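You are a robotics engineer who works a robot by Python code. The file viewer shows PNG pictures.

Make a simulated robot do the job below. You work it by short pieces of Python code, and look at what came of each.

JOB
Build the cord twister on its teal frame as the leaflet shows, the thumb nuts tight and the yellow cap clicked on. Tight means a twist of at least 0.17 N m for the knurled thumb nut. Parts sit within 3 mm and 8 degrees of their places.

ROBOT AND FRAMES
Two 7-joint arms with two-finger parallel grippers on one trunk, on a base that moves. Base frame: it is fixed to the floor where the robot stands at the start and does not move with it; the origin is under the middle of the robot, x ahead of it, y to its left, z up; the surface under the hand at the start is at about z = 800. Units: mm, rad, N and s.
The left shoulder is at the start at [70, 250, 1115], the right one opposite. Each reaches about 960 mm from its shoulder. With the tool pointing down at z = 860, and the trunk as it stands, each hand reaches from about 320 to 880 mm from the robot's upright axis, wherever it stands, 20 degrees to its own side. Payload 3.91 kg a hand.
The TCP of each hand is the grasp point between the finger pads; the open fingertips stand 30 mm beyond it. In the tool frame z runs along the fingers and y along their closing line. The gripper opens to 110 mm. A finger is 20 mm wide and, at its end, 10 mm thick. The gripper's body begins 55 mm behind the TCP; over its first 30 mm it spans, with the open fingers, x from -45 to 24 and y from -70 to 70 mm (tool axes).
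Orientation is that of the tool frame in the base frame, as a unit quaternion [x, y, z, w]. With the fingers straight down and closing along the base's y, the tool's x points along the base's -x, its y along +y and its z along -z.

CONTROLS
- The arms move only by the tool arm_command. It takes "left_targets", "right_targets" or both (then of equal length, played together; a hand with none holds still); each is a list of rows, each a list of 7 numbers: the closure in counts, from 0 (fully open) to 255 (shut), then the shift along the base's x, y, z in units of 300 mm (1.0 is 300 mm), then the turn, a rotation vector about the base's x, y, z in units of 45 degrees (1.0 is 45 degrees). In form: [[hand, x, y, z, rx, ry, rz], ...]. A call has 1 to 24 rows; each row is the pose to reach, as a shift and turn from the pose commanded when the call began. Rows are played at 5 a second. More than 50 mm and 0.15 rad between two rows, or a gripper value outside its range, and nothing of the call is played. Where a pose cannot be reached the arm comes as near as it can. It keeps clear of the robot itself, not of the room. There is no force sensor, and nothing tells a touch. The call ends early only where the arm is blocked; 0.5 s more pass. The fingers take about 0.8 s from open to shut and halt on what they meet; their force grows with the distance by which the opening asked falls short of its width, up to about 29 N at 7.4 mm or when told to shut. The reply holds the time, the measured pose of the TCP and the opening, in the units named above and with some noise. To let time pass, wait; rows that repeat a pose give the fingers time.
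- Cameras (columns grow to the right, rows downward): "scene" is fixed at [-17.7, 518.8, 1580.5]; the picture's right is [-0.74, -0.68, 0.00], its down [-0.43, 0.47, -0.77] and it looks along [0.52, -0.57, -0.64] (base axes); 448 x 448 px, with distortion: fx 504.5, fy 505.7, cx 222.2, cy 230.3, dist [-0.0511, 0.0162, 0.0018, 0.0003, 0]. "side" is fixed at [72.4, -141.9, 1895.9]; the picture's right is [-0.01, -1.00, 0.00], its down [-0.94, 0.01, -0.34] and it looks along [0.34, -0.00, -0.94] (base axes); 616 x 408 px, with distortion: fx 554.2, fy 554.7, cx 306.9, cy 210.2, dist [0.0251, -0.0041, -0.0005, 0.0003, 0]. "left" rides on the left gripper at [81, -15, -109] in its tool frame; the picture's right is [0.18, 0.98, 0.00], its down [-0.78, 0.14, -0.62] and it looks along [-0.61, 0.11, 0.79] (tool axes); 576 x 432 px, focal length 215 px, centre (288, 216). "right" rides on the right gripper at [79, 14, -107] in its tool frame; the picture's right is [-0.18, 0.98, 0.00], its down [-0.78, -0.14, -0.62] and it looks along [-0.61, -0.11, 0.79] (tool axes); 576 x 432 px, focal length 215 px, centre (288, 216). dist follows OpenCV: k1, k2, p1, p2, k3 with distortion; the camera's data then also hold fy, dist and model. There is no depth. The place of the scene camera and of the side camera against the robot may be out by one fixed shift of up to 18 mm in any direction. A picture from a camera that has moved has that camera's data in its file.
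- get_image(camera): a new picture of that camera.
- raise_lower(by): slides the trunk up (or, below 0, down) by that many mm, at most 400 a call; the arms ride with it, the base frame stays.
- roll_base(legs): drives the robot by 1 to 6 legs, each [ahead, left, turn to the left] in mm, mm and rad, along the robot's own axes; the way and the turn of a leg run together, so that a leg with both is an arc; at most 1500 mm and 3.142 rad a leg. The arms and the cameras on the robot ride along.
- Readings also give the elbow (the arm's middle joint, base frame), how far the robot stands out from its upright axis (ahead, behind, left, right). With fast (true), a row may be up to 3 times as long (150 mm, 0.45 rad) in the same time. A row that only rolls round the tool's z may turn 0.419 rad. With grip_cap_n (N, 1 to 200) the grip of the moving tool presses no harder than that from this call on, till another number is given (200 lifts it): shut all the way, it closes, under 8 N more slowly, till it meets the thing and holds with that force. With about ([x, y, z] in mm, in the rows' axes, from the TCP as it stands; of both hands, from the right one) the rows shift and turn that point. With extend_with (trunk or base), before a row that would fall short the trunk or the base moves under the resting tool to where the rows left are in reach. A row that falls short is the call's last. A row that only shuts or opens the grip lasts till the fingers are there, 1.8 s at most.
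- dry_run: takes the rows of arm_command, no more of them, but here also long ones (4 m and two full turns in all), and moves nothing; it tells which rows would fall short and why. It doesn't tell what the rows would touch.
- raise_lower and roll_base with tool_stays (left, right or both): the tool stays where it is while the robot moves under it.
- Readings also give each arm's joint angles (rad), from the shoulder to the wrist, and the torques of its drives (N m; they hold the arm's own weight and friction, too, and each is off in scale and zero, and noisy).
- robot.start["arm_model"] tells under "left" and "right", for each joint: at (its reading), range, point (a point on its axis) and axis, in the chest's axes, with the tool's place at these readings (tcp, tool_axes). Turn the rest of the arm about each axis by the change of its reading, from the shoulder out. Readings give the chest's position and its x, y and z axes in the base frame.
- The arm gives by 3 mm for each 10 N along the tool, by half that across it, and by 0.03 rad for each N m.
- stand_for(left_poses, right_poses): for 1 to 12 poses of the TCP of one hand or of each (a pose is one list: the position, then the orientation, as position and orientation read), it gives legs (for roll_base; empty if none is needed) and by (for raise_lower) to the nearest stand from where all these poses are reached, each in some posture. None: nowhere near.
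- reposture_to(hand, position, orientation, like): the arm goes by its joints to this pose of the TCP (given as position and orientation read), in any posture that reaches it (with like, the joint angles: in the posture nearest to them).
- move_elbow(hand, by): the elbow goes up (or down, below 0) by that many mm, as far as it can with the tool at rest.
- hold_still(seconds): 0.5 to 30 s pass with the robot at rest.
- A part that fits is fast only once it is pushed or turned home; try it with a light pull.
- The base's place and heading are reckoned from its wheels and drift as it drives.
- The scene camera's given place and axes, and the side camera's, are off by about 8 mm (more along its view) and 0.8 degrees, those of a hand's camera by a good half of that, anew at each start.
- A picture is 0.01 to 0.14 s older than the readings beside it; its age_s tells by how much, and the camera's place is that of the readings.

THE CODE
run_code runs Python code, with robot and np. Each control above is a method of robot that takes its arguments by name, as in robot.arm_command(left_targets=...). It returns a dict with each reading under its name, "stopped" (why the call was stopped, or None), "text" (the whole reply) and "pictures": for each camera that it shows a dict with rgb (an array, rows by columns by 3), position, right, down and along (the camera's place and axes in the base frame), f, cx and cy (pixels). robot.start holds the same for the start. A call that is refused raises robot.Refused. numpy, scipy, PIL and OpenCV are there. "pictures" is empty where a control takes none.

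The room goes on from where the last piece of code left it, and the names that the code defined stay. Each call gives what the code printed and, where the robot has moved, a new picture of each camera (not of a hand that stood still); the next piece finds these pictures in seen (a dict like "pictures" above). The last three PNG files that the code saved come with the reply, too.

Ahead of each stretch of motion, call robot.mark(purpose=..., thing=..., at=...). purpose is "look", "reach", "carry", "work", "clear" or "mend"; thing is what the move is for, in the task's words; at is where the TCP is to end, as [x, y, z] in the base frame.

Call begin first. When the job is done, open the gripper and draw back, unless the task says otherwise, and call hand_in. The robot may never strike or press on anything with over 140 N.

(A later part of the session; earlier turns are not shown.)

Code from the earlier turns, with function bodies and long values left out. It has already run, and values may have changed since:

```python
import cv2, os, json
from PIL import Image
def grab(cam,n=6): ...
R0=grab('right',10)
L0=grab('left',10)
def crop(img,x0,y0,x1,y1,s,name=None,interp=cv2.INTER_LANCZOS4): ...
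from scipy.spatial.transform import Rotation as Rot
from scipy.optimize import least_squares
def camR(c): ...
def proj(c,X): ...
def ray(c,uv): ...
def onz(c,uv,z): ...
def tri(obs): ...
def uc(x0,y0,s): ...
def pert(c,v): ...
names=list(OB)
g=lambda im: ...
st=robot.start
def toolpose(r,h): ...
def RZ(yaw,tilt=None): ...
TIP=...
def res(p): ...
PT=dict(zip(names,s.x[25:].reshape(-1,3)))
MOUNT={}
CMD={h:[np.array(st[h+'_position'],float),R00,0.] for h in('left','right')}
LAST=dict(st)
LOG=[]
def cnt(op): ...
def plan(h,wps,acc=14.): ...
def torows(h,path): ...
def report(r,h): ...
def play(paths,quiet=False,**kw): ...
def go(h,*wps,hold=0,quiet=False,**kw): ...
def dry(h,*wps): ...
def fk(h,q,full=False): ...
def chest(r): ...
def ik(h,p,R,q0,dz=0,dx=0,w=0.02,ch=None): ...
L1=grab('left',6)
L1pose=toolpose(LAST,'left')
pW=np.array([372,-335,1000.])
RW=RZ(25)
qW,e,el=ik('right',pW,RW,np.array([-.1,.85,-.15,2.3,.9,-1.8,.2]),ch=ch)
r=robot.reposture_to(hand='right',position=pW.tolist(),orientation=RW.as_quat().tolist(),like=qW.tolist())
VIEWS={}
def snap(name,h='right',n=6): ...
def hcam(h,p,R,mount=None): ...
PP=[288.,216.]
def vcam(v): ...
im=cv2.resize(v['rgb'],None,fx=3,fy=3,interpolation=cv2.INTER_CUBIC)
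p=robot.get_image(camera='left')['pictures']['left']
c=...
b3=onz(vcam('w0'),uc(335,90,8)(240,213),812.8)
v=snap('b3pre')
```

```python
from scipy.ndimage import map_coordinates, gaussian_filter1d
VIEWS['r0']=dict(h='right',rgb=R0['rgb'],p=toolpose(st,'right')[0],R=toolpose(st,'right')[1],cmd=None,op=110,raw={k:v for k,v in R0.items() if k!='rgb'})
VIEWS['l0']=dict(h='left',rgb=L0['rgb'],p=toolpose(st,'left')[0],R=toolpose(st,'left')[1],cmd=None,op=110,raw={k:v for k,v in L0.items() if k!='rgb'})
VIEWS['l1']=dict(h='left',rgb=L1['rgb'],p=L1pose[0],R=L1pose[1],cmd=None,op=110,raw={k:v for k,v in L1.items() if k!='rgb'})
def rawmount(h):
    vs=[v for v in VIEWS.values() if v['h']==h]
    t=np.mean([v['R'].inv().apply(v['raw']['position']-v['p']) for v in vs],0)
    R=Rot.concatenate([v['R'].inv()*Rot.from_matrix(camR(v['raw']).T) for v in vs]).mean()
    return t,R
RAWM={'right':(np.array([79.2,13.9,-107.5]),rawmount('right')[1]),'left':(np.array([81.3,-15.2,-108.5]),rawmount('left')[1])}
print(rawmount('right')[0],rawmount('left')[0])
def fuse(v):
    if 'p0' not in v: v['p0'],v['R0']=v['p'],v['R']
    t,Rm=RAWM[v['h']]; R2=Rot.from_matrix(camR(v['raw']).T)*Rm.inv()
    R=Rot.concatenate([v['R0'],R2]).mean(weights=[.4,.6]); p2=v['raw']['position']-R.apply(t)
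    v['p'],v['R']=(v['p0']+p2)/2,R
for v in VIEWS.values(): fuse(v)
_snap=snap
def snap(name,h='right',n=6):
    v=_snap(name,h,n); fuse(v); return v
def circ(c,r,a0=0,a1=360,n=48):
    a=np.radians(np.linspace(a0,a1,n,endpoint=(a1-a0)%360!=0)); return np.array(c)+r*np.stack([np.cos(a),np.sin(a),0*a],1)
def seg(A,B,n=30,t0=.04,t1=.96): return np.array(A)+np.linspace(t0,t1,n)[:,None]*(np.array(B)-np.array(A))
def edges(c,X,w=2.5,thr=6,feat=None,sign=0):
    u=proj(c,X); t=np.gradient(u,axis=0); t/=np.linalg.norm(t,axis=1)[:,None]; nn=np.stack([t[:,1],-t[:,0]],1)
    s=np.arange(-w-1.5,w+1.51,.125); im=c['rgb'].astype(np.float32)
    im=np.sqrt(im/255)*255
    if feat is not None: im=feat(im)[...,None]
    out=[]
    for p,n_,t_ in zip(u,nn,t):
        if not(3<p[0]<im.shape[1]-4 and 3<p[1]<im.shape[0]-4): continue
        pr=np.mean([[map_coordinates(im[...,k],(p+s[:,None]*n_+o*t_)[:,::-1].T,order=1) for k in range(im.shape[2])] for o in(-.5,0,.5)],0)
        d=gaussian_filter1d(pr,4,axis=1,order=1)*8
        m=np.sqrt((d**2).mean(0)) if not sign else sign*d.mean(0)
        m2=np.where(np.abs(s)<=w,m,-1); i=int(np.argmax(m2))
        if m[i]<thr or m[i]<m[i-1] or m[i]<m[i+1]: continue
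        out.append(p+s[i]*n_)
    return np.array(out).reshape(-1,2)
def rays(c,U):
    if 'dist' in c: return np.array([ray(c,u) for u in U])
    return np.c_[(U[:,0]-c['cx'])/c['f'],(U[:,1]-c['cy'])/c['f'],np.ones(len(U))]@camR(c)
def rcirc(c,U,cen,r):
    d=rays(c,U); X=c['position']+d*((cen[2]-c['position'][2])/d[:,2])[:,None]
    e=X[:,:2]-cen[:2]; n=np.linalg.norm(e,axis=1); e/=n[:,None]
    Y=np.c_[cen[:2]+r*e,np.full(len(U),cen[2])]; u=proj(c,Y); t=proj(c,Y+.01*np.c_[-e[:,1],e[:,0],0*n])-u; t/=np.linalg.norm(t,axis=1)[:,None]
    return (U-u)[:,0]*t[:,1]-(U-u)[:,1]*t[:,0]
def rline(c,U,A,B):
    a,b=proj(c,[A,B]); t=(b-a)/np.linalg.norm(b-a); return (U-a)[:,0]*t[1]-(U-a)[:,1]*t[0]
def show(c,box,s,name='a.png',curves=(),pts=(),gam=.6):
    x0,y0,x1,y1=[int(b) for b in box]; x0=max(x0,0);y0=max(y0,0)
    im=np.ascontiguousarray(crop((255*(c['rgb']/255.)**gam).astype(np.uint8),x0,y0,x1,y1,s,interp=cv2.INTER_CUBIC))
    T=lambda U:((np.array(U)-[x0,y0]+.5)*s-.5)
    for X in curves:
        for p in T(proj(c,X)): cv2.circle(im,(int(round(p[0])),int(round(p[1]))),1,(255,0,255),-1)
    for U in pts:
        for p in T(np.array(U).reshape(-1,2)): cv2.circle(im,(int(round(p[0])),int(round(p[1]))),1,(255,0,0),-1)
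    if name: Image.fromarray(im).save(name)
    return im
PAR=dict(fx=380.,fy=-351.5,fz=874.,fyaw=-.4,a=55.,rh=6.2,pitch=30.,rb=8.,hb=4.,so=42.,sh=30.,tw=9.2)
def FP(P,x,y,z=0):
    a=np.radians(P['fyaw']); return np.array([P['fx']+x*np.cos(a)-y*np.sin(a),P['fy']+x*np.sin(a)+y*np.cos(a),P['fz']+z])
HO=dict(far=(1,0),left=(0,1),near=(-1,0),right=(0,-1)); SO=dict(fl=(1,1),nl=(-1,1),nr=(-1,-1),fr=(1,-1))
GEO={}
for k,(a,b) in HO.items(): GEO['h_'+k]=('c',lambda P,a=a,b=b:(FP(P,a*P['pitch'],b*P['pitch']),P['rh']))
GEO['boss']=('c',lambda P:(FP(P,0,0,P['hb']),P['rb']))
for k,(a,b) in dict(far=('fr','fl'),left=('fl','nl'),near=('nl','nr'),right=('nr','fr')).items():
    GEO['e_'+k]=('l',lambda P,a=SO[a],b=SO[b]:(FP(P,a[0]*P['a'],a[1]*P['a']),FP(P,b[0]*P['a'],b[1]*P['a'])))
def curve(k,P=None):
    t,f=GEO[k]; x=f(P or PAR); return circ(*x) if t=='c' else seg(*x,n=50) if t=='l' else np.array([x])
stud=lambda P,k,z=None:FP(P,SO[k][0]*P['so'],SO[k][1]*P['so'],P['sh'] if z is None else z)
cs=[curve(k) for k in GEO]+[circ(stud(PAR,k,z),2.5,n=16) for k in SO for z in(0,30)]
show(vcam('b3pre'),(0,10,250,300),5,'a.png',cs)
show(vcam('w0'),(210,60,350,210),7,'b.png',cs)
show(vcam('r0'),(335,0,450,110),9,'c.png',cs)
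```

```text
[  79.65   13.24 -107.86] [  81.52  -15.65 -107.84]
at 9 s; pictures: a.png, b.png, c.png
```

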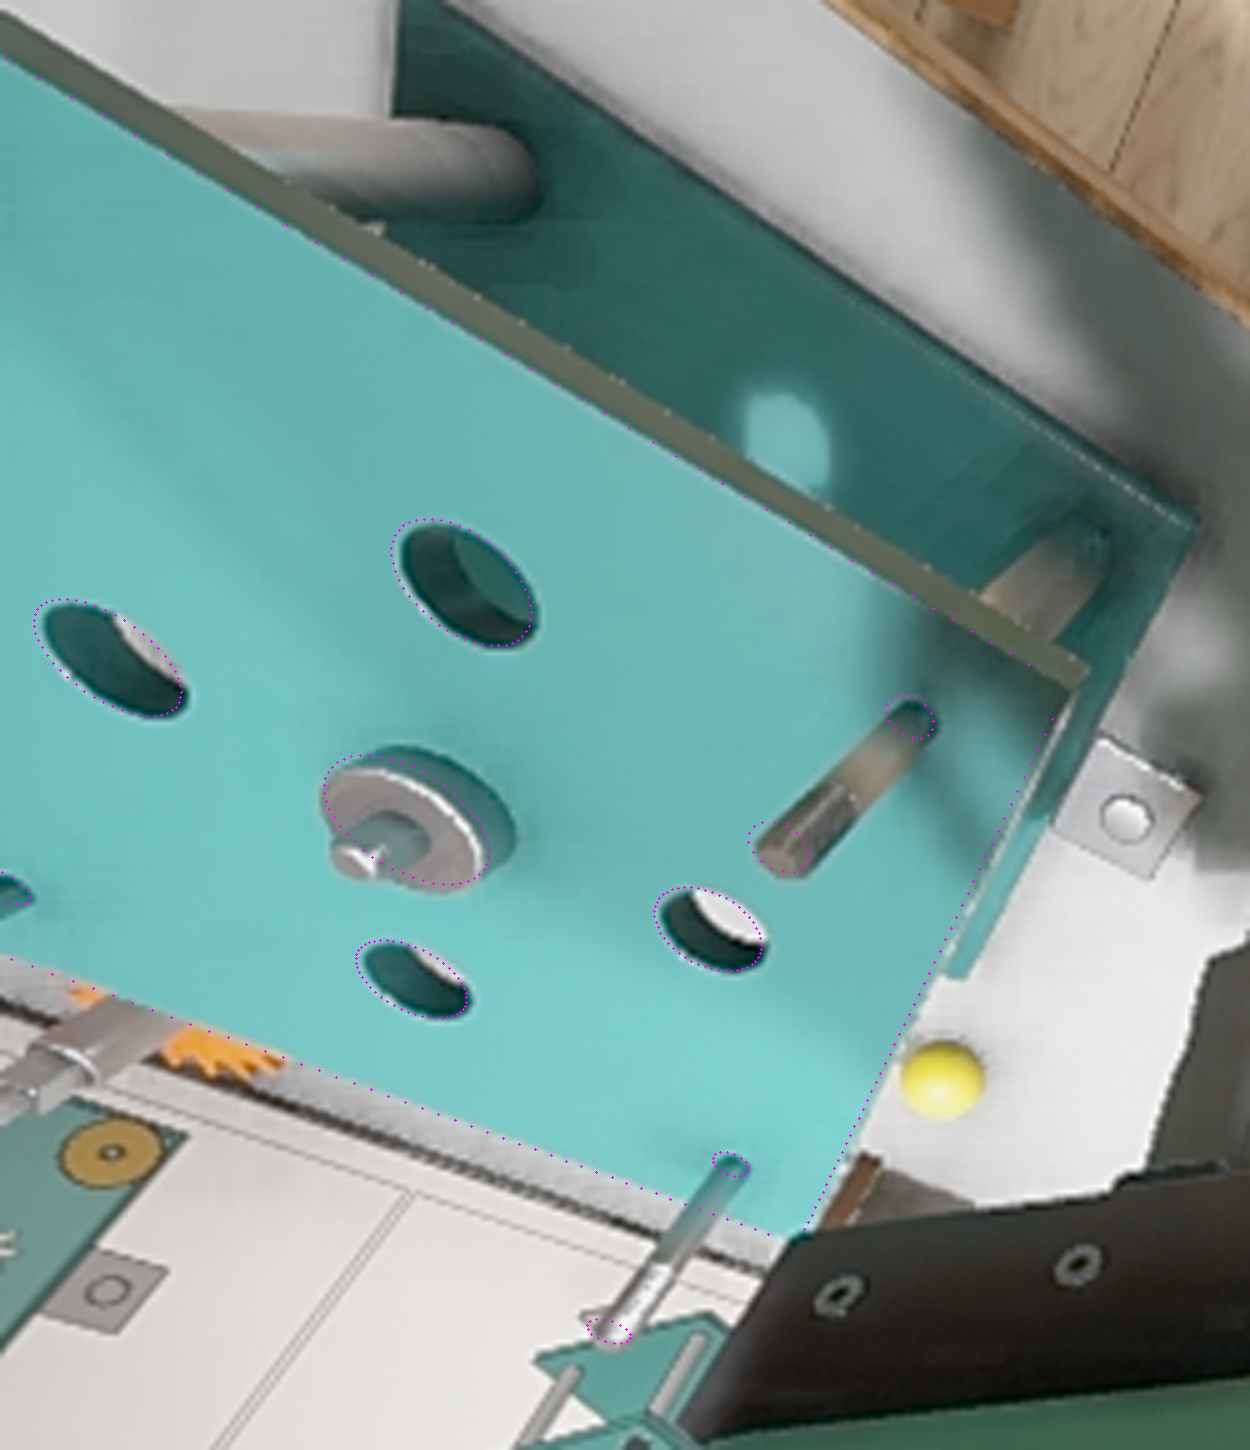

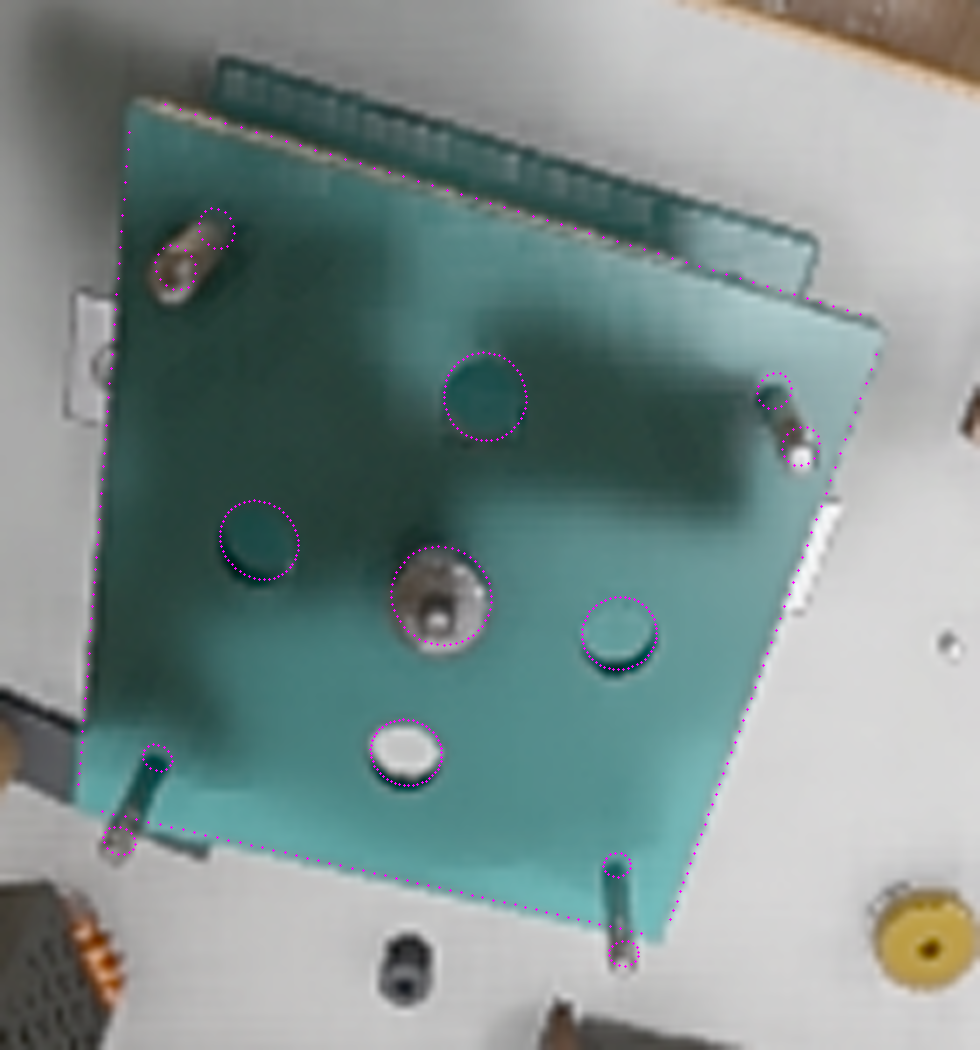

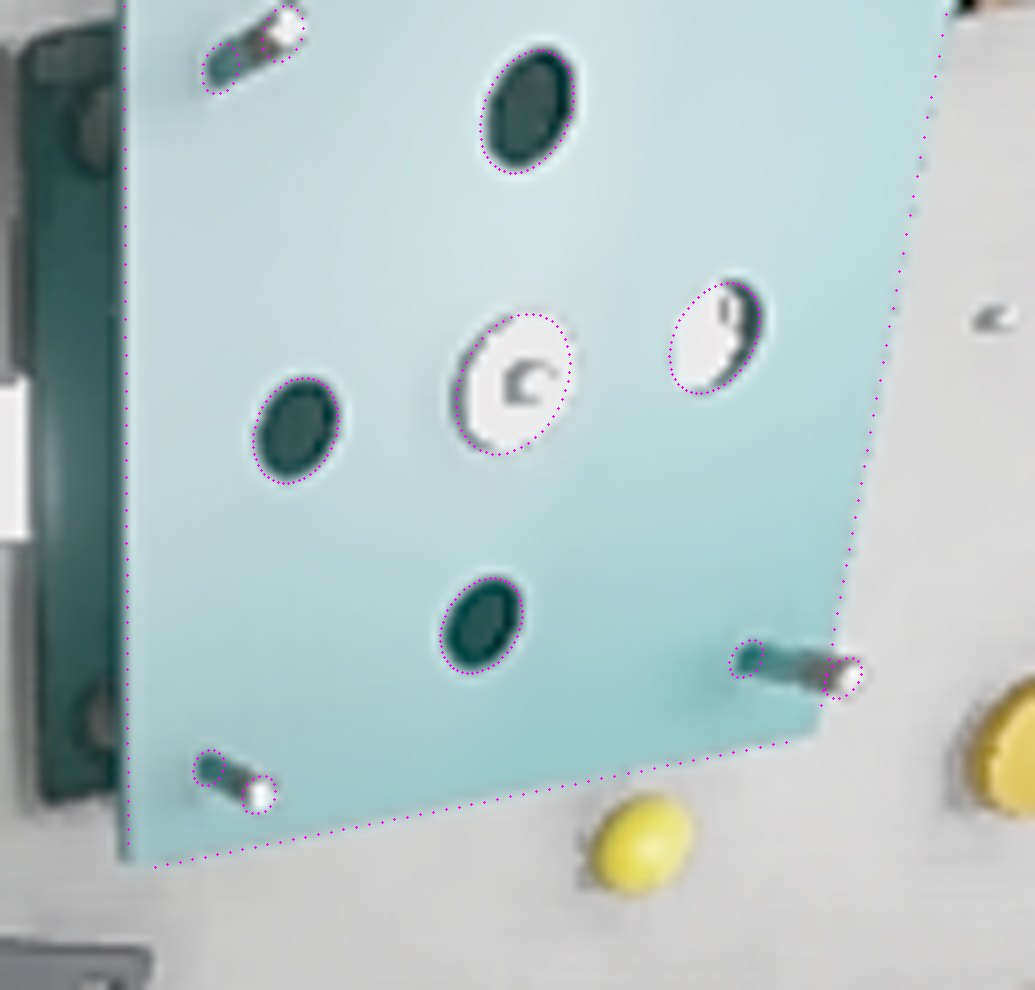

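```python
OBS=[]  # (view, key, U, sigma)
def addobs(vn,keys,w=2.5,thr=6,sg=.35,mask=None):
    global OBS
    c=vcam(vn); OBS=[o for o in OBS if not(o[0]==vn and o[1] in keys)]
    for k in keys:
        U=edges(c,curve(k),w,thr)
        if mask is not None and len(U): U=U[mask(U)]
        if len(U)>5: OBS.append((vn,k,U,sg*np.sqrt(max(1,len(U)/8))))
def addpt(vn,k,uv,sg=.35,X=None):
    global OBS
    if k not in GEO:
        X=PT[k] if X is None else X
        for a,x in zip('xyz',X): PAR[k+'_'+a]=float(x)
        GEO[k]=('p',lambda P,k=k:np.array([P[k+'_x'],P[k+'_y'],P[k+'_z']]))
    OBS=[o for o in OBS if not(o[0]==vn and o[1]==k)]+[(vn,k,np.array([uv],float),sg)]
def addcirc(k,X,r,rkey=None,zkey=None):
    PAR[k+'_x'],PAR[k+'_y']=float(X[0]),float(X[1]); zkey=zkey or k+'_z'; rkey=rkey or k+'_r'
    PAR.setdefault(zkey,float(X[2])); PAR.setdefault(rkey,float(r))
    GEO[k]=('c',lambda P:(np.array([P[k+'_x'],P[k+'_y'],P[zkey]]),P[rkey]))
def resobs(c,k,U,P):
    t,f=GEO[k]; x=f(P)
    return rcirc(c,U,*x) if t=='c' else rline(c,U,*x) if t=='l' else (proj(c,x)-U).ravel()
TIPS=[('right',110.,np.array(TIP['R'])),('left',110.,np.array(TIP['L']))]
MOUNT0=dict(MOUNT); DV={}
_vcam=vcam
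def vcam(v):
    if isinstance(v,str): v=VIEWS[v]
    d=v.get('d',np.zeros(6)); c=hcam(v['h'],v['p']+d[:3],Rot.from_rotvec(d[3:])*v['R']); c['rgb']=v['rgb']; return c
def vpose(v):
    if isinstance(v,str): v=VIEWS[v]
    d=v.get('d',np.zeros(6)); return v['p']+d[:3],Rot.from_rotvec(d[3:])*v['R']
PRI={}
def ba(free,views,hands=('right',),verbose=True):
    obs=[o for o in OBS if o[0] in views]; nf=len(free); nh=len(hands)
    def unpack(x):
        P=dict(PAR); P.update(zip(free,x[:nf])); M=dict(MOUNT)
        for i,h in enumerate(hands):
            m=x[nf+6*i:nf+6*i+6]; M[h]=(RAWM[h][0]+m[:3],Rot.from_rotvec(m[3:]/100)*RAWM[h][1])
        D={vn:x[nf+6*nh+6*i:nf+6*nh+6*i+6]*[1,1,1,.01,.01,.01] for i,vn in enumerate(views)}
        return P,M,D
    def f(x,split=False):
        P,M,D=unpack(x); r=[]; pr=[]
        cams={vn:hcam(VIEWS[vn]['h'],VIEWS[vn]['p']+D[vn][:3],Rot.from_rotvec(D[vn][3:])*VIEWS[vn]['R'],M[VIEWS[vn]['h']]) for vn in views}
        for vn,k,U,sg in obs:
            e=resobs(cams[vn],k,U,P)
            if split: r.append(e); continue
            r.append(np.sign(e)*np.sqrt(np.log1p((e/.6)**2))*.6/sg)
        if split: return r
        for i,h in enumerate(hands):
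            m=x[nf+6*i:nf+6*i+6]; pr+=[m[:3]/10,m[3:]/.8]
            for hh,op,U in TIPS:
                if hh!=h: continue
                w=P['tw']; e=(proj(hcam(h,np.zeros(3),Rot.identity(),M[h]),[[w,-op/2,30],[-w,-op/2,30],[w,op/2,30],[-w,op/2,30]])-U).ravel(); pr.append(e[~np.isnan(e)]/.4)
        for vn in views: pr+=[D[vn][:3]/.4,D[vn][3:]/.0008]
        for k in free:
            m,s_=PRI.get(k,(PAR[k],30.)); pr.append([(P[k]-m)/s_])
        return np.concatenate(r+pr)
    x0=np.r_[[PAR[k] for k in free],np.ravel([np.r_[MOUNT[h][0]-RAWM[h][0],100*(MOUNT[h][1]*RAWM[h][1].inv()).as_rotvec()] for h in hands]),np.ravel([VIEWS[vn].get('d',np.zeros(6))*[1,1,1,100,100,100] for vn in views])]
    s=least_squares(f,x0,method='lm',max_nfev=40*len(x0)); P,M,D=unpack(s.x); PAR.update(P); MOUNT.update(M)
    for vn in views: VIEWS[vn]['d']=D[vn]
    sd=np.sqrt(np.diag(np.linalg.pinv(s.jac.T@s.jac)))
    if verbose:
        print(' '.join(f'{k}={PAR[k]:.2f}({e:.2f})' for k,e in zip(free,sd)))
        for i,h in enumerate(hands): print(h,MOUNT[h][0],s.x[nf+6*i+3:nf+6*i+6]*.573,'sd',sd[nf+6*i:nf+6*i+6])
        rs=f(s.x,True)
        for vn in views: print(vn,D[vn]*[1,1,1,57.3,57.3,57.3],'med|e|',round(float(np.median(np.abs(np.concatenate([e for e,o in zip(rs,obs) if o[0]==vn])))),2))
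    return s
HK=['h_far','h_left','h_near','h_right']; EK=['e_far','e_left','e_near','e_right']
addobs('r0',HK+['boss','e_far','e_left'],w=1.5); addobs('w0',HK+['e_far','e_left','e_right'],w=1.8); addobs('b3pre',HK+['e_far','e_near'],w=2.5)
for k in('b1','b2','b3'): addcirc(k,dict(b1=PT['bush1'],b2=PT['bush2'],b3=b3)[k],8.8,'rfl','zfl')
PAR['zfl']=812.8
addobs('w0',['b1','b2','b3'],w=1.8); addobs('b3pre',['b1','b3'],w=2)
wb=uc(335,90,8); pa=uc(130,40,4); rb2=uc(380,0,6)
addpt('w0','spB',wb(281,492)); addpt('b3pre','spB',pa(639,687)); addpt('r0','spB',rb2(567,107))
addpt('r0','cap',rb2(160,563)); addpt('b3pre','cap',pa(235,744))
addpt('r0','nutA',rb2(437,495)); addpt('w0','nutA',wb(63,845)); addpt('r0','nutB',rb2(851,215)); addpt('w0','nutB',wb(554,748))
FR=['fx','fy','fz','fyaw','a','rh','pitch','tw']
xyz=lambda *ks:[k+'_'+a for k in ks for a in 'xyz']; xy=lambda *ks:[k+'_'+a for k in ks for a in 'xy']
for it in range(2):
    ba(FR+xy('b1','b2','b3')+['rfl','zfl']+xyz('spB','cap','nutA','nutB'),['r0','w0','b3pre'])
    addobs('r0',HK+['boss','e_far','e_left'],w=1.2); addobs('w0',HK+['e_far','e_left','e_right','b1','b2','b3'],w=1.2); addobs('b3pre',HK+['e_far','e_near','b1','b3'],w=1.2)
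p,R=vpose('b3pre'); w=PAR['tw']
tips=p+R.apply([[w,-16,30],[-w,-16,30],[w,16,30],[-w,16,30]])
show(vcam('b3pre'),(245,140,345,225),12,'a.png',[tips,curve('b3')],[o[2] for o in OBS if o[0]=='b3pre'])
show(vcam('b3pre'),(0,10,250,300),5,'b.png',[curve(k) for k in HK+EK+['boss']]+[circ(stud(PAR,k,z),2.5,n=16) for k in SO for z in(0,30)])
```

```text
fx=380.78(0.46) fy=-351.15(0.32) fz=873.43(0.74) fyaw=-0.36(0.13) a=55.16(0.15) rh=6.01(0.04) pitch=30.11(0.08) tw=9.09(0.17) b1_x=337.11(0.66) b1_y=-151.81(1.15) b2_x=336.79(0.60) b2_y=-195.50(0.91) b3_x=336.32(0.58) b3_y=-238.99(0.65) rfl=8.45(0.09) zfl=810.62(1.47) spB_x=377.65(0.68) spB_y=-209.33(0.80) spB_z=810.19(1.31) cap_x=464.37(0.89) cap_y=-289.83(0.61) cap_z=801.84(1.17) nutA_x=459.64(1.08) nutA_y=-217.10(1.42) nutA_z=809.50(2.33) nutB_x=413.49(0.95) nutB_y=-128.72(2.18) nutB_z=808.41(2.65)
right [  82.24   15.11 -116.61] [-0.   -0.26  0.31] sd [0.4  0.37 0.44 0.14 0.19 0.21]
r0 [ 0.31 -0.2   0.09 -0.   -0.02 -0.02] med|e| 0.21
w0 [-0.61  0.27 -0.37 -0.01  0.03  0.01] med|e| 0.18
b3pre [ 0.3  -0.07  0.29  0.01 -0.01  0.01] med|e| 0.18
fx=380.80(0.45) fy=-351.14(0.32) fz=873.43(0.74) fyaw=-0.37(0.13) a=55.12(0.14) rh=6.05(0.04) pitch=30.11(0.08) tw=9.09(0.17) b1_x=336.83(0.65) b1_y=-152.00(1.10) b2_x=336.65(0.60) b2_y=-195.54(0.88) b3_x=336.20(0.57) b3_y=-239.06(0.63) rfl=8.42(0.09) zfl=810.89(1.42) spB_x=377.60(0.67) spB_y=-209.40(0.80) spB_z=810.30(1.31) cap_x=464.32(0.89) cap_y=-289.89(0.60) cap_z=801.92(1.17) nutA_x=459.67(1.08) nutA_y=-216.97(1.42) nutA_z=809.21(2.33) nutB_x=413.52(0.95) nutB_y=-128.46(2.17) nutB_z=808.06(2.65)
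right [  82.19   15.13 -116.64] [-0.   -0.24  0.32] sd [0.4  0.36 0.44 0.14 0.19 0.21]
r0 [ 0.35 -0.21  0.09 -0.   -0.02 -0.02] med|e| 0.21
w0 [-0.69  0.3  -0.39 -0.    0.03  0.01] med|e| 0.15
b3pre [ 0.34 -0.09  0.29  0.   -0.01  0.  ] med|e| 0.15
at 9 s; pictures: a.png, b.png
```

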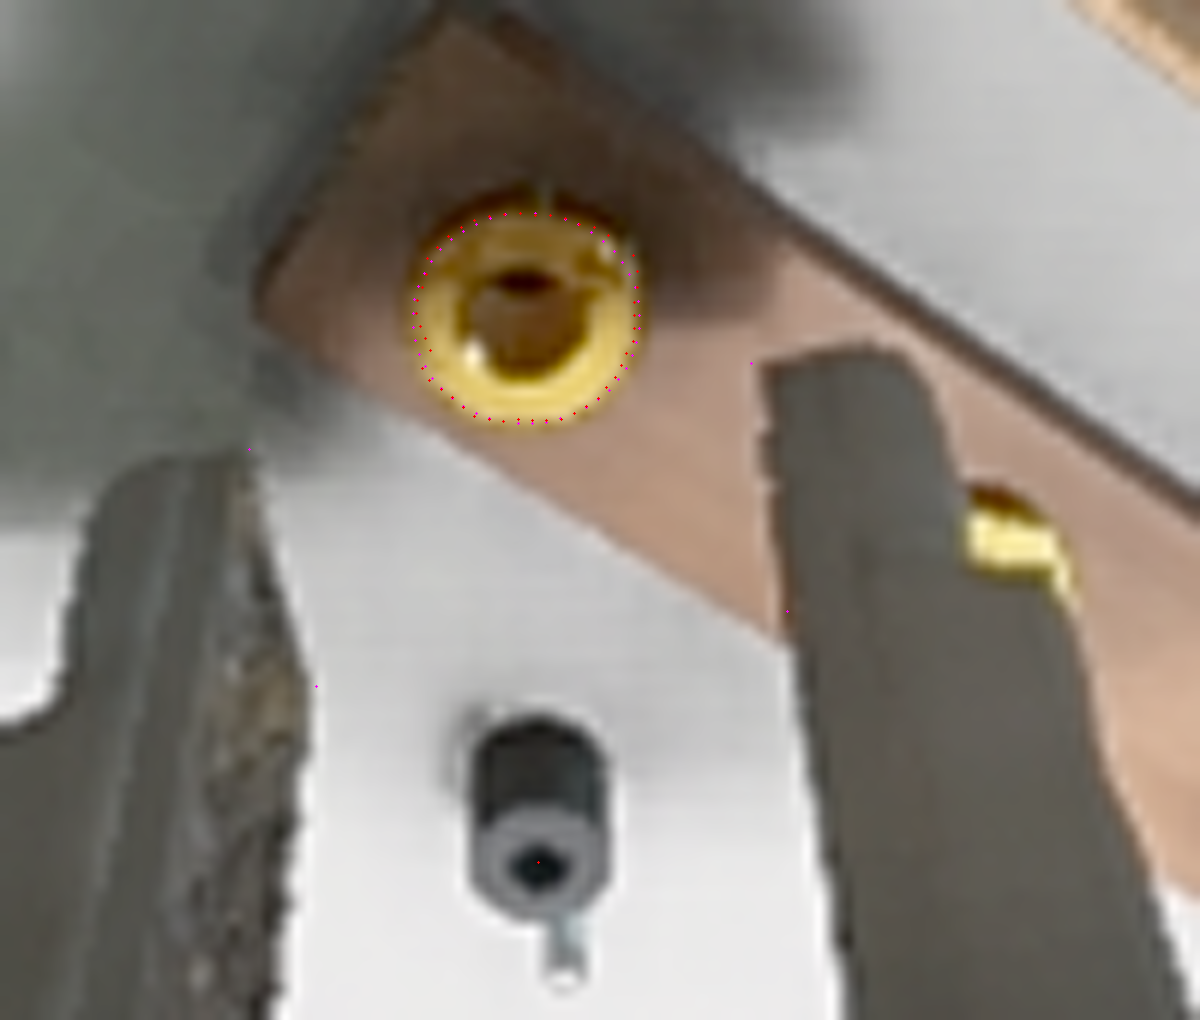

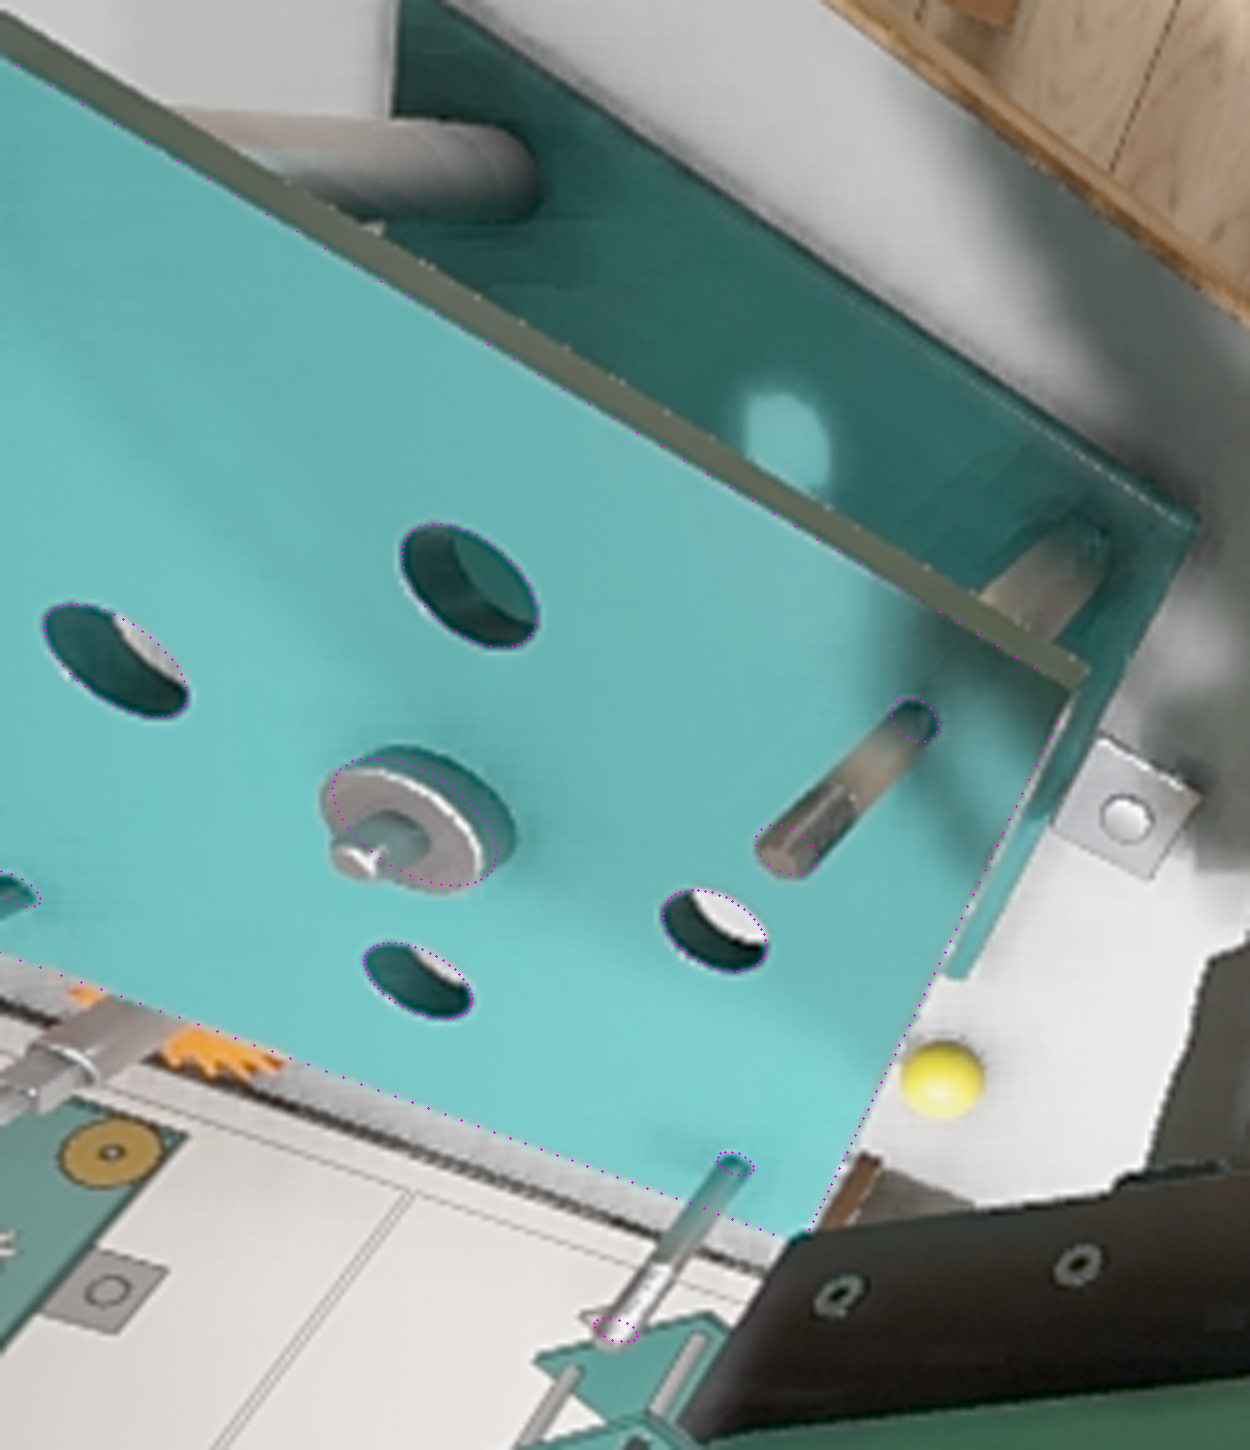

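```python
q=uc(245,140,12)
TIPS.append(('right',31.9,np.array([q(250,455),q(310,690),q(762,370),(np.nan,np.nan)])))
PAR['tg']=.3; PRI.update(pitch=(30,.02),a=(55,.05),tg=(0,.5))
import inspect
def tipres(h,M,P):
    out=[]
    for hh,op,U in TIPS:
        if hh!=h: continue
        w=P['tw']; y=op/2+P['tg']; e=(proj(hcam(h,np.zeros(3),Rot.identity(),M),[[w,-y,30],[-w,-y,30],[w,y,30],[-w,y,30]])-U).ravel(); out.append(e[~np.isnan(e)]/.35)
    return out
def ba(free,views,hands=('right',),verbose=True):
    obs=[o for o in OBS if o[0] in views]; nf=len(free); nh=len(hands)
    def unpack(x):
        P=dict(PAR); P.update(zip(free,x[:nf])); M=dict(MOUNT)
        for i,h in enumerate(hands):
            m=x[nf+6*i:nf+6*i+6]; M[h]=(RAWM[h][0]+m[:3],Rot.from_rotvec(m[3:]/100)*RAWM[h][1])
        D={vn:x[nf+6*nh+6*i:nf+6*nh+6*i+6]*[1,1,1,.01,.01,.01] for i,vn in enumerate(views)}
        return P,M,D
    def f(x,split=False):
        P,M,D=unpack(x); r=[]; pr=[]
        cams={vn:hcam(VIEWS[vn]['h'],VIEWS[vn]['p']+D[vn][:3],Rot.from_rotvec(D[vn][3:])*VIEWS[vn]['R'],M[VIEWS[vn]['h']]) for vn in views}
        for vn,k,U,sg in obs:
            e=resobs(cams[vn],k,U,P)
            if split: r.append(e); continue
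            r.append(np.sign(e)*np.sqrt(np.log1p((e/.6)**2))*.6/sg)
        if split: return r
        for i,h in enumerate(hands):
            m=x[nf+6*i:nf+6*i+6]; pr+=[m[:3]/10,m[3:]/.8]+tipres(h,M[h],P)
        for vn in views: pr+=[D[vn][:3]/.4,D[vn][3:]/.0008]
        for k in free:
            m,s_=PRI.get(k,(PAR[k],30.)); pr.append([(P[k]-m)/s_])
        return np.concatenate(r+pr)
    x0=np.r_[[PAR[k] for k in free],np.ravel([np.r_[MOUNT[h][0]-RAWM[h][0],100*(MOUNT[h][1]*RAWM[h][1].inv()).as_rotvec()] for h in hands]),np.ravel([VIEWS[vn].get('d',np.zeros(6))*[1,1,1,100,100,100] for vn in views])]
    def jac(x):
        f0=f(x); J=np.empty((len(f0),len(x)))
        for i in range(len(x)):
            y=x.copy(); y[i]+=1e-4; J[:,i]=(f(y)-f0)/1e-4
        return J
    s=least_squares(f,x0,jac=jac,max_nfev=25,ftol=1e-5); P,M,D=unpack(s.x); PAR.update(P); MOUNT.update(M)
    for vn in views: VIEWS[vn]['d']=D[vn]
    sd=np.sqrt(np.diag(np.linalg.pinv(s.jac.T@s.jac)))
    if verbose:
        print(' '.join(f'{k}={PAR[k]:.2f}({e:.2f})' for k,e in zip(free,sd)))
        for i,h in enumerate(hands): print(h,MOUNT[h][0],s.x[nf+6*i+3:nf+6*i+6]*.573,'sd',sd[nf+6*i:nf+6*i+6])
        rs=f(s.x,True)
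        for vn in views: print(vn,D[vn]*[1,1,1,57.3,57.3,57.3],'med|e|',round(float(np.median(np.abs(np.concatenate([e for e,o in zip(rs,obs) if o[0]==vn])))),2))
    return s
addpt('w0','rackc',wb(112,263),X=[350,-255,806]); addpt('b3pre','rackc',q(255,315))
FR=['fx','fy','fz','fyaw','a','rh','pitch','tw','tg']
FREE=FR+xy('b1','b2','b3')+['rfl','zfl']+xyz('spB','cap','nutA','nutB','rackc')
ba(FREE,['r0','w0','b3pre'])
```

```text
fx=379.87(0.48) fy=-351.49(0.33) fz=875.16(0.81) fyaw=-0.35(0.12) a=54.99(0.04) rh=6.04(0.03) pitch=30.00(0.02) tw=9.07(0.13) tg=0.48(0.20) b1_x=336.00(0.66) b1_y=-152.91(0.97) b2_x=335.80(0.62) b2_y=-196.36(0.79) b3_x=335.37(0.60) b3_y=-239.74(0.56) rfl=8.41(0.08) zfl=812.71(1.38) spB_x=376.63(0.65) spB_y=-210.20(0.71) spB_z=812.23(1.23) cap_x=463.21(0.84) cap_y=-290.40(0.58) cap_z=803.83(1.18) nutA_x=458.55(1.03) nutA_y=-217.61(1.38) nutA_z=811.00(2.31) nutB_x=412.44(0.89) nutB_y=-129.37(2.07) nutB_z=809.87(2.57) rackc_x=348.43(0.88) rackc_y=-255.68(0.65) rackc_z=808.11(2.11)
right [  83.04   15.25 -117.8 ] [ 0.03 -0.25  0.29] sd [0.49 0.34 0.69 0.14 0.17 0.19]
r0 [ 0.32 -0.19  0.02 -0.01 -0.02 -0.02] med|e| 0.21
w0 [-0.66  0.3  -0.47 -0.    0.03  0.01] med|e| 0.17
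b3pre [ 0.35 -0.11  0.44  0.01 -0.01  0.  ] med|e| 0.16
at 9 s; pictures: none, as the robot has not moved
```

```python
go('right',dict(p=[335.7,-239.6,838.5],g=cnt(26),v=14))
v=snap('b3at')
def tippts(vn,op=None):
    p,R=vpose(vn); w=PAR['tw']; y=(op or VIEWS[vn]['op'])/2+PAR['tg']
    return p+R.apply([[w,-y,30],[-w,-y,30],[w,y,30],[-w,y,30],[0,0,30]])
show(vcam('b3at'),(245,140,345,225),12,'a.png',[tippts('b3at'),curve('b3')])
print(vpose('b3at')[0],LAST['right_joint torques'])
```

```text
r t 10.3 pos [ 335.2 -239.1  839.9] err [-0.5  0.5  1.4] rot err [ 0.02  0.26 -0.08] open 26.3 stop None
[ 334.79 -239.02  839.99] [8.94, 8.78, 2.37, 6.42, -0.14, -0.13, 0.26]
at 10 s; pictures: scene, right, side, a.png
```

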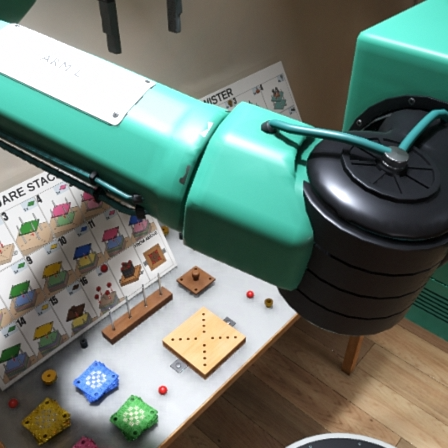

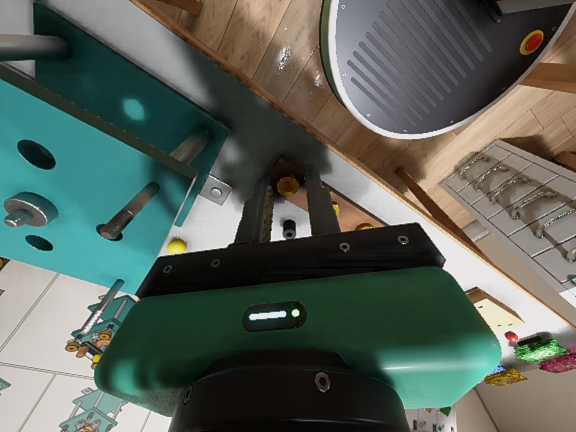

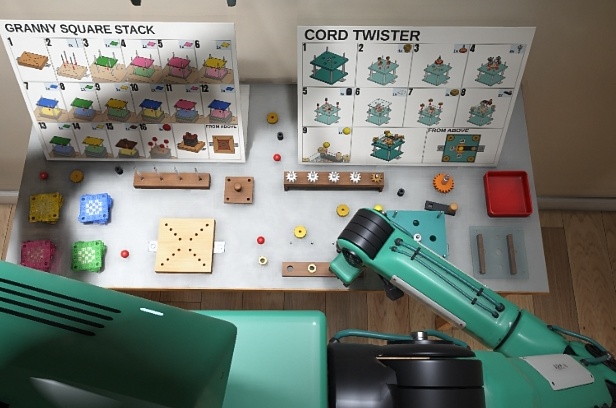

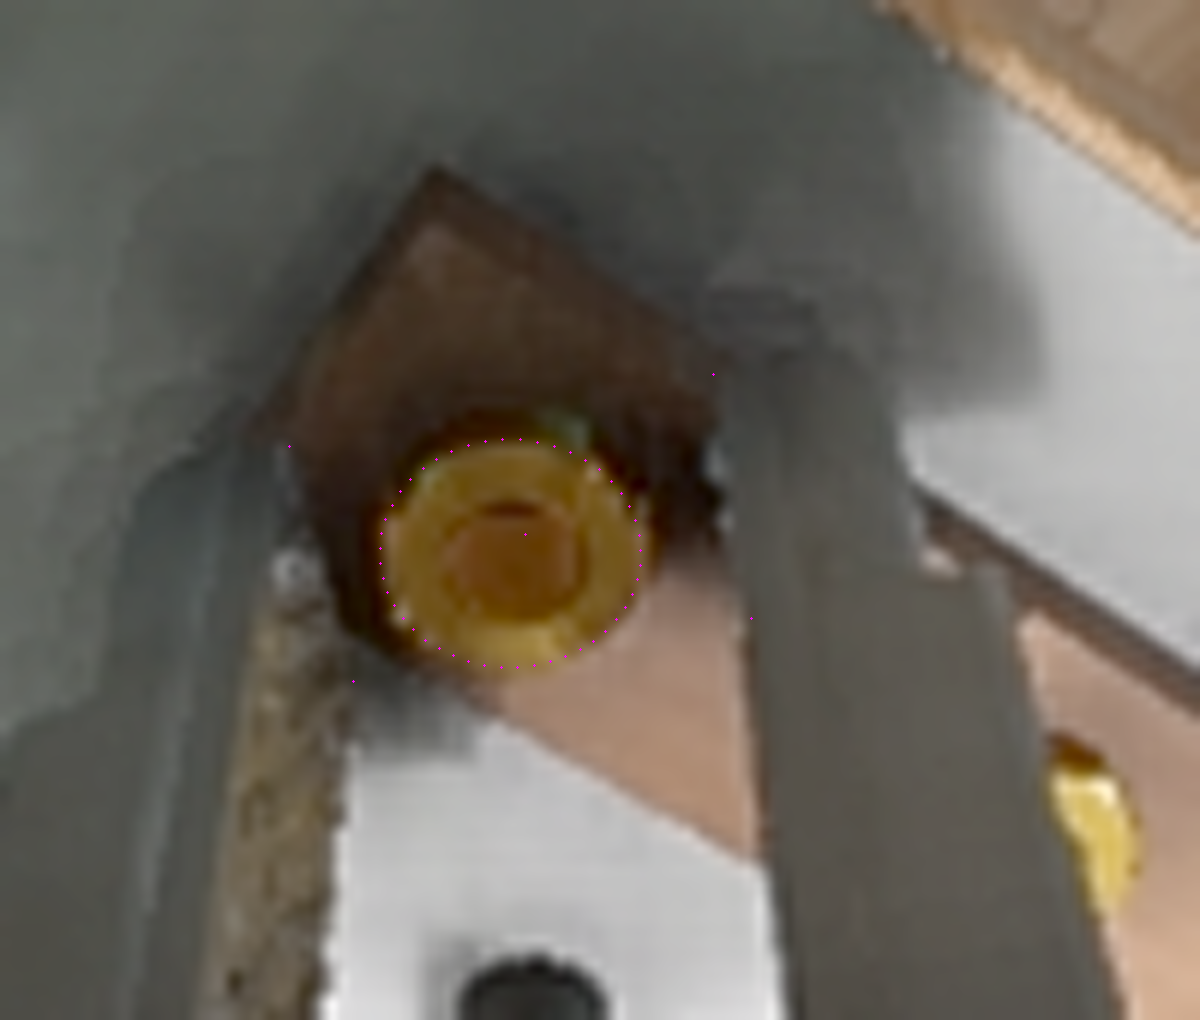

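```python
addobs('b3at',['h_near','h_far','e_near','b3'],w=2)
addpt('b3at','spB',(0,0)); OBS.pop()
c=vcam('b3at'); print(proj(c,GEO['spB'][1](PAR)),proj(c,GEO['cap'][1](PAR)))
ba(FREE,['r0','w0','b3pre','b3at'])
show(vcam('b3at'),(0,60,345,310),4,'a.png',[curve(k) for k in HK+EK+['b3','spB','cap','rackc']],[o[2] for o in OBS if o[0]=='b3at'])
for l in LOG: print(l['right_joint angles'],l['right_joint torques'],l['chest position'],l['right_elbow'])
```

```text
[[288.42 233.71]] [[176.29 247.21]]
fx=379.80(0.45) fy=-351.37(0.29) fz=875.21(0.79) fyaw=-0.38(0.11) a=54.99(0.04) rh=6.04(0.03) pitch=30.01(0.02) tw=9.08(0.13) tg=0.51(0.20) b1_x=335.84(0.59) b1_y=-153.08(0.79) b2_x=335.67(0.57) b2_y=-196.45(0.66) b3_x=335.22(0.55) b3_y=-239.81(0.46) rfl=8.44(0.07) zfl=813.21(1.18) spB_x=376.55(0.60) spB_y=-210.10(0.67) spB_z=812.36(1.21) cap_x=463.14(0.81) cap_y=-290.30(0.54) cap_z=803.90(1.16) nutA_x=458.50(1.00) nutA_y=-217.48(1.36) nutA_z=811.05(2.30) nutB_x=412.39(0.85) nutB_y=-129.23(2.05) nutB_z=809.96(2.55) rackc_x=348.34(0.85) rackc_y=-255.57(0.61) rackc_z=808.29(2.10)
right [  83.09   15.24 -117.92] [ 0.02 -0.25  0.3 ] sd [0.47 0.31 0.69 0.12 0.16 0.19]
r0 [ 0.31 -0.17  0.01 -0.01 -0.02 -0.02] med|e| 0.22
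w0 [-0.66  0.42 -0.5  -0.    0.03  0.02] med|e| 0.16
b3pre [ 0.36  0.05  0.4   0.01 -0.02 -0.  ] med|e| 0.16
b3at [-0.01 -0.29  0.09 -0.    0.01  0.  ] med|e| 0.17
[0.103, 0.833, -0.787, 2.201, 0.635, -1.602, 0.18] [9.78, 8.61, 2.69, 8.42, 0.03, -0.12, 0.28] [4.0, -1.1, 1344.1] [112.1, -535.2, 1066.3]
[0.08, 0.813, -0.813, 2.131, 0.59, -1.534, 0.159] [8.94, 8.78, 2.37, 6.42, -0.14, -0.13, 0.26] [4.4, -0.8, 1343.6] [105.9, -534.2, 1061.5]
at 10 s; pictures: a.png
```

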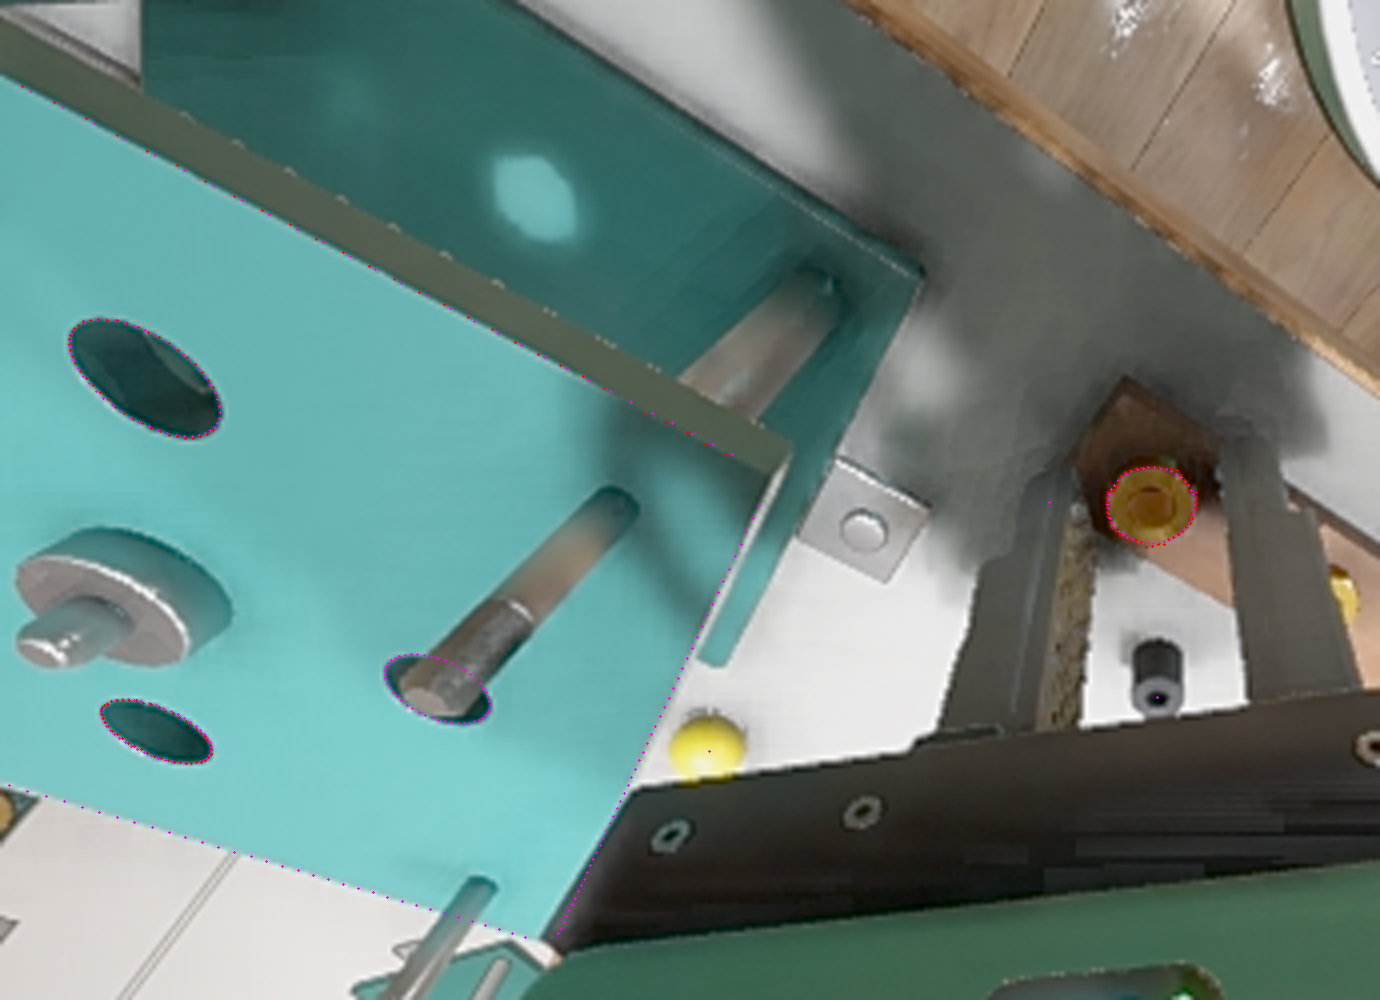

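```python
TZ=31.5
def grip(h,g,dp=(0,0,0),n=1,**kw):
    p,R,_=CMD[h]; return play({h:[(p+np.array(dp,float),R,g)]*n},**kw)
grip('right',255,dp=(-.2,0,1.7),n=3)
v=snap('b3held0')
show(vcam('b3held0'),(245,140,345,225),12,'b.png',[tippts('b3held0'),curve('b3')])
print(LAST['right_joint torques'])
```

```text
r t 11.0 pos [ 335.5 -239.2  840. ] err [ 0.   0.4 -0.2] rot err [ 0.08  0.41 -0.08] open 15.6 stop None
[10.25, 8.26, 3.2, 7.54, 0.12, 0.0, 0.19]
at 11 s; pictures: scene, right, side, b.png
```

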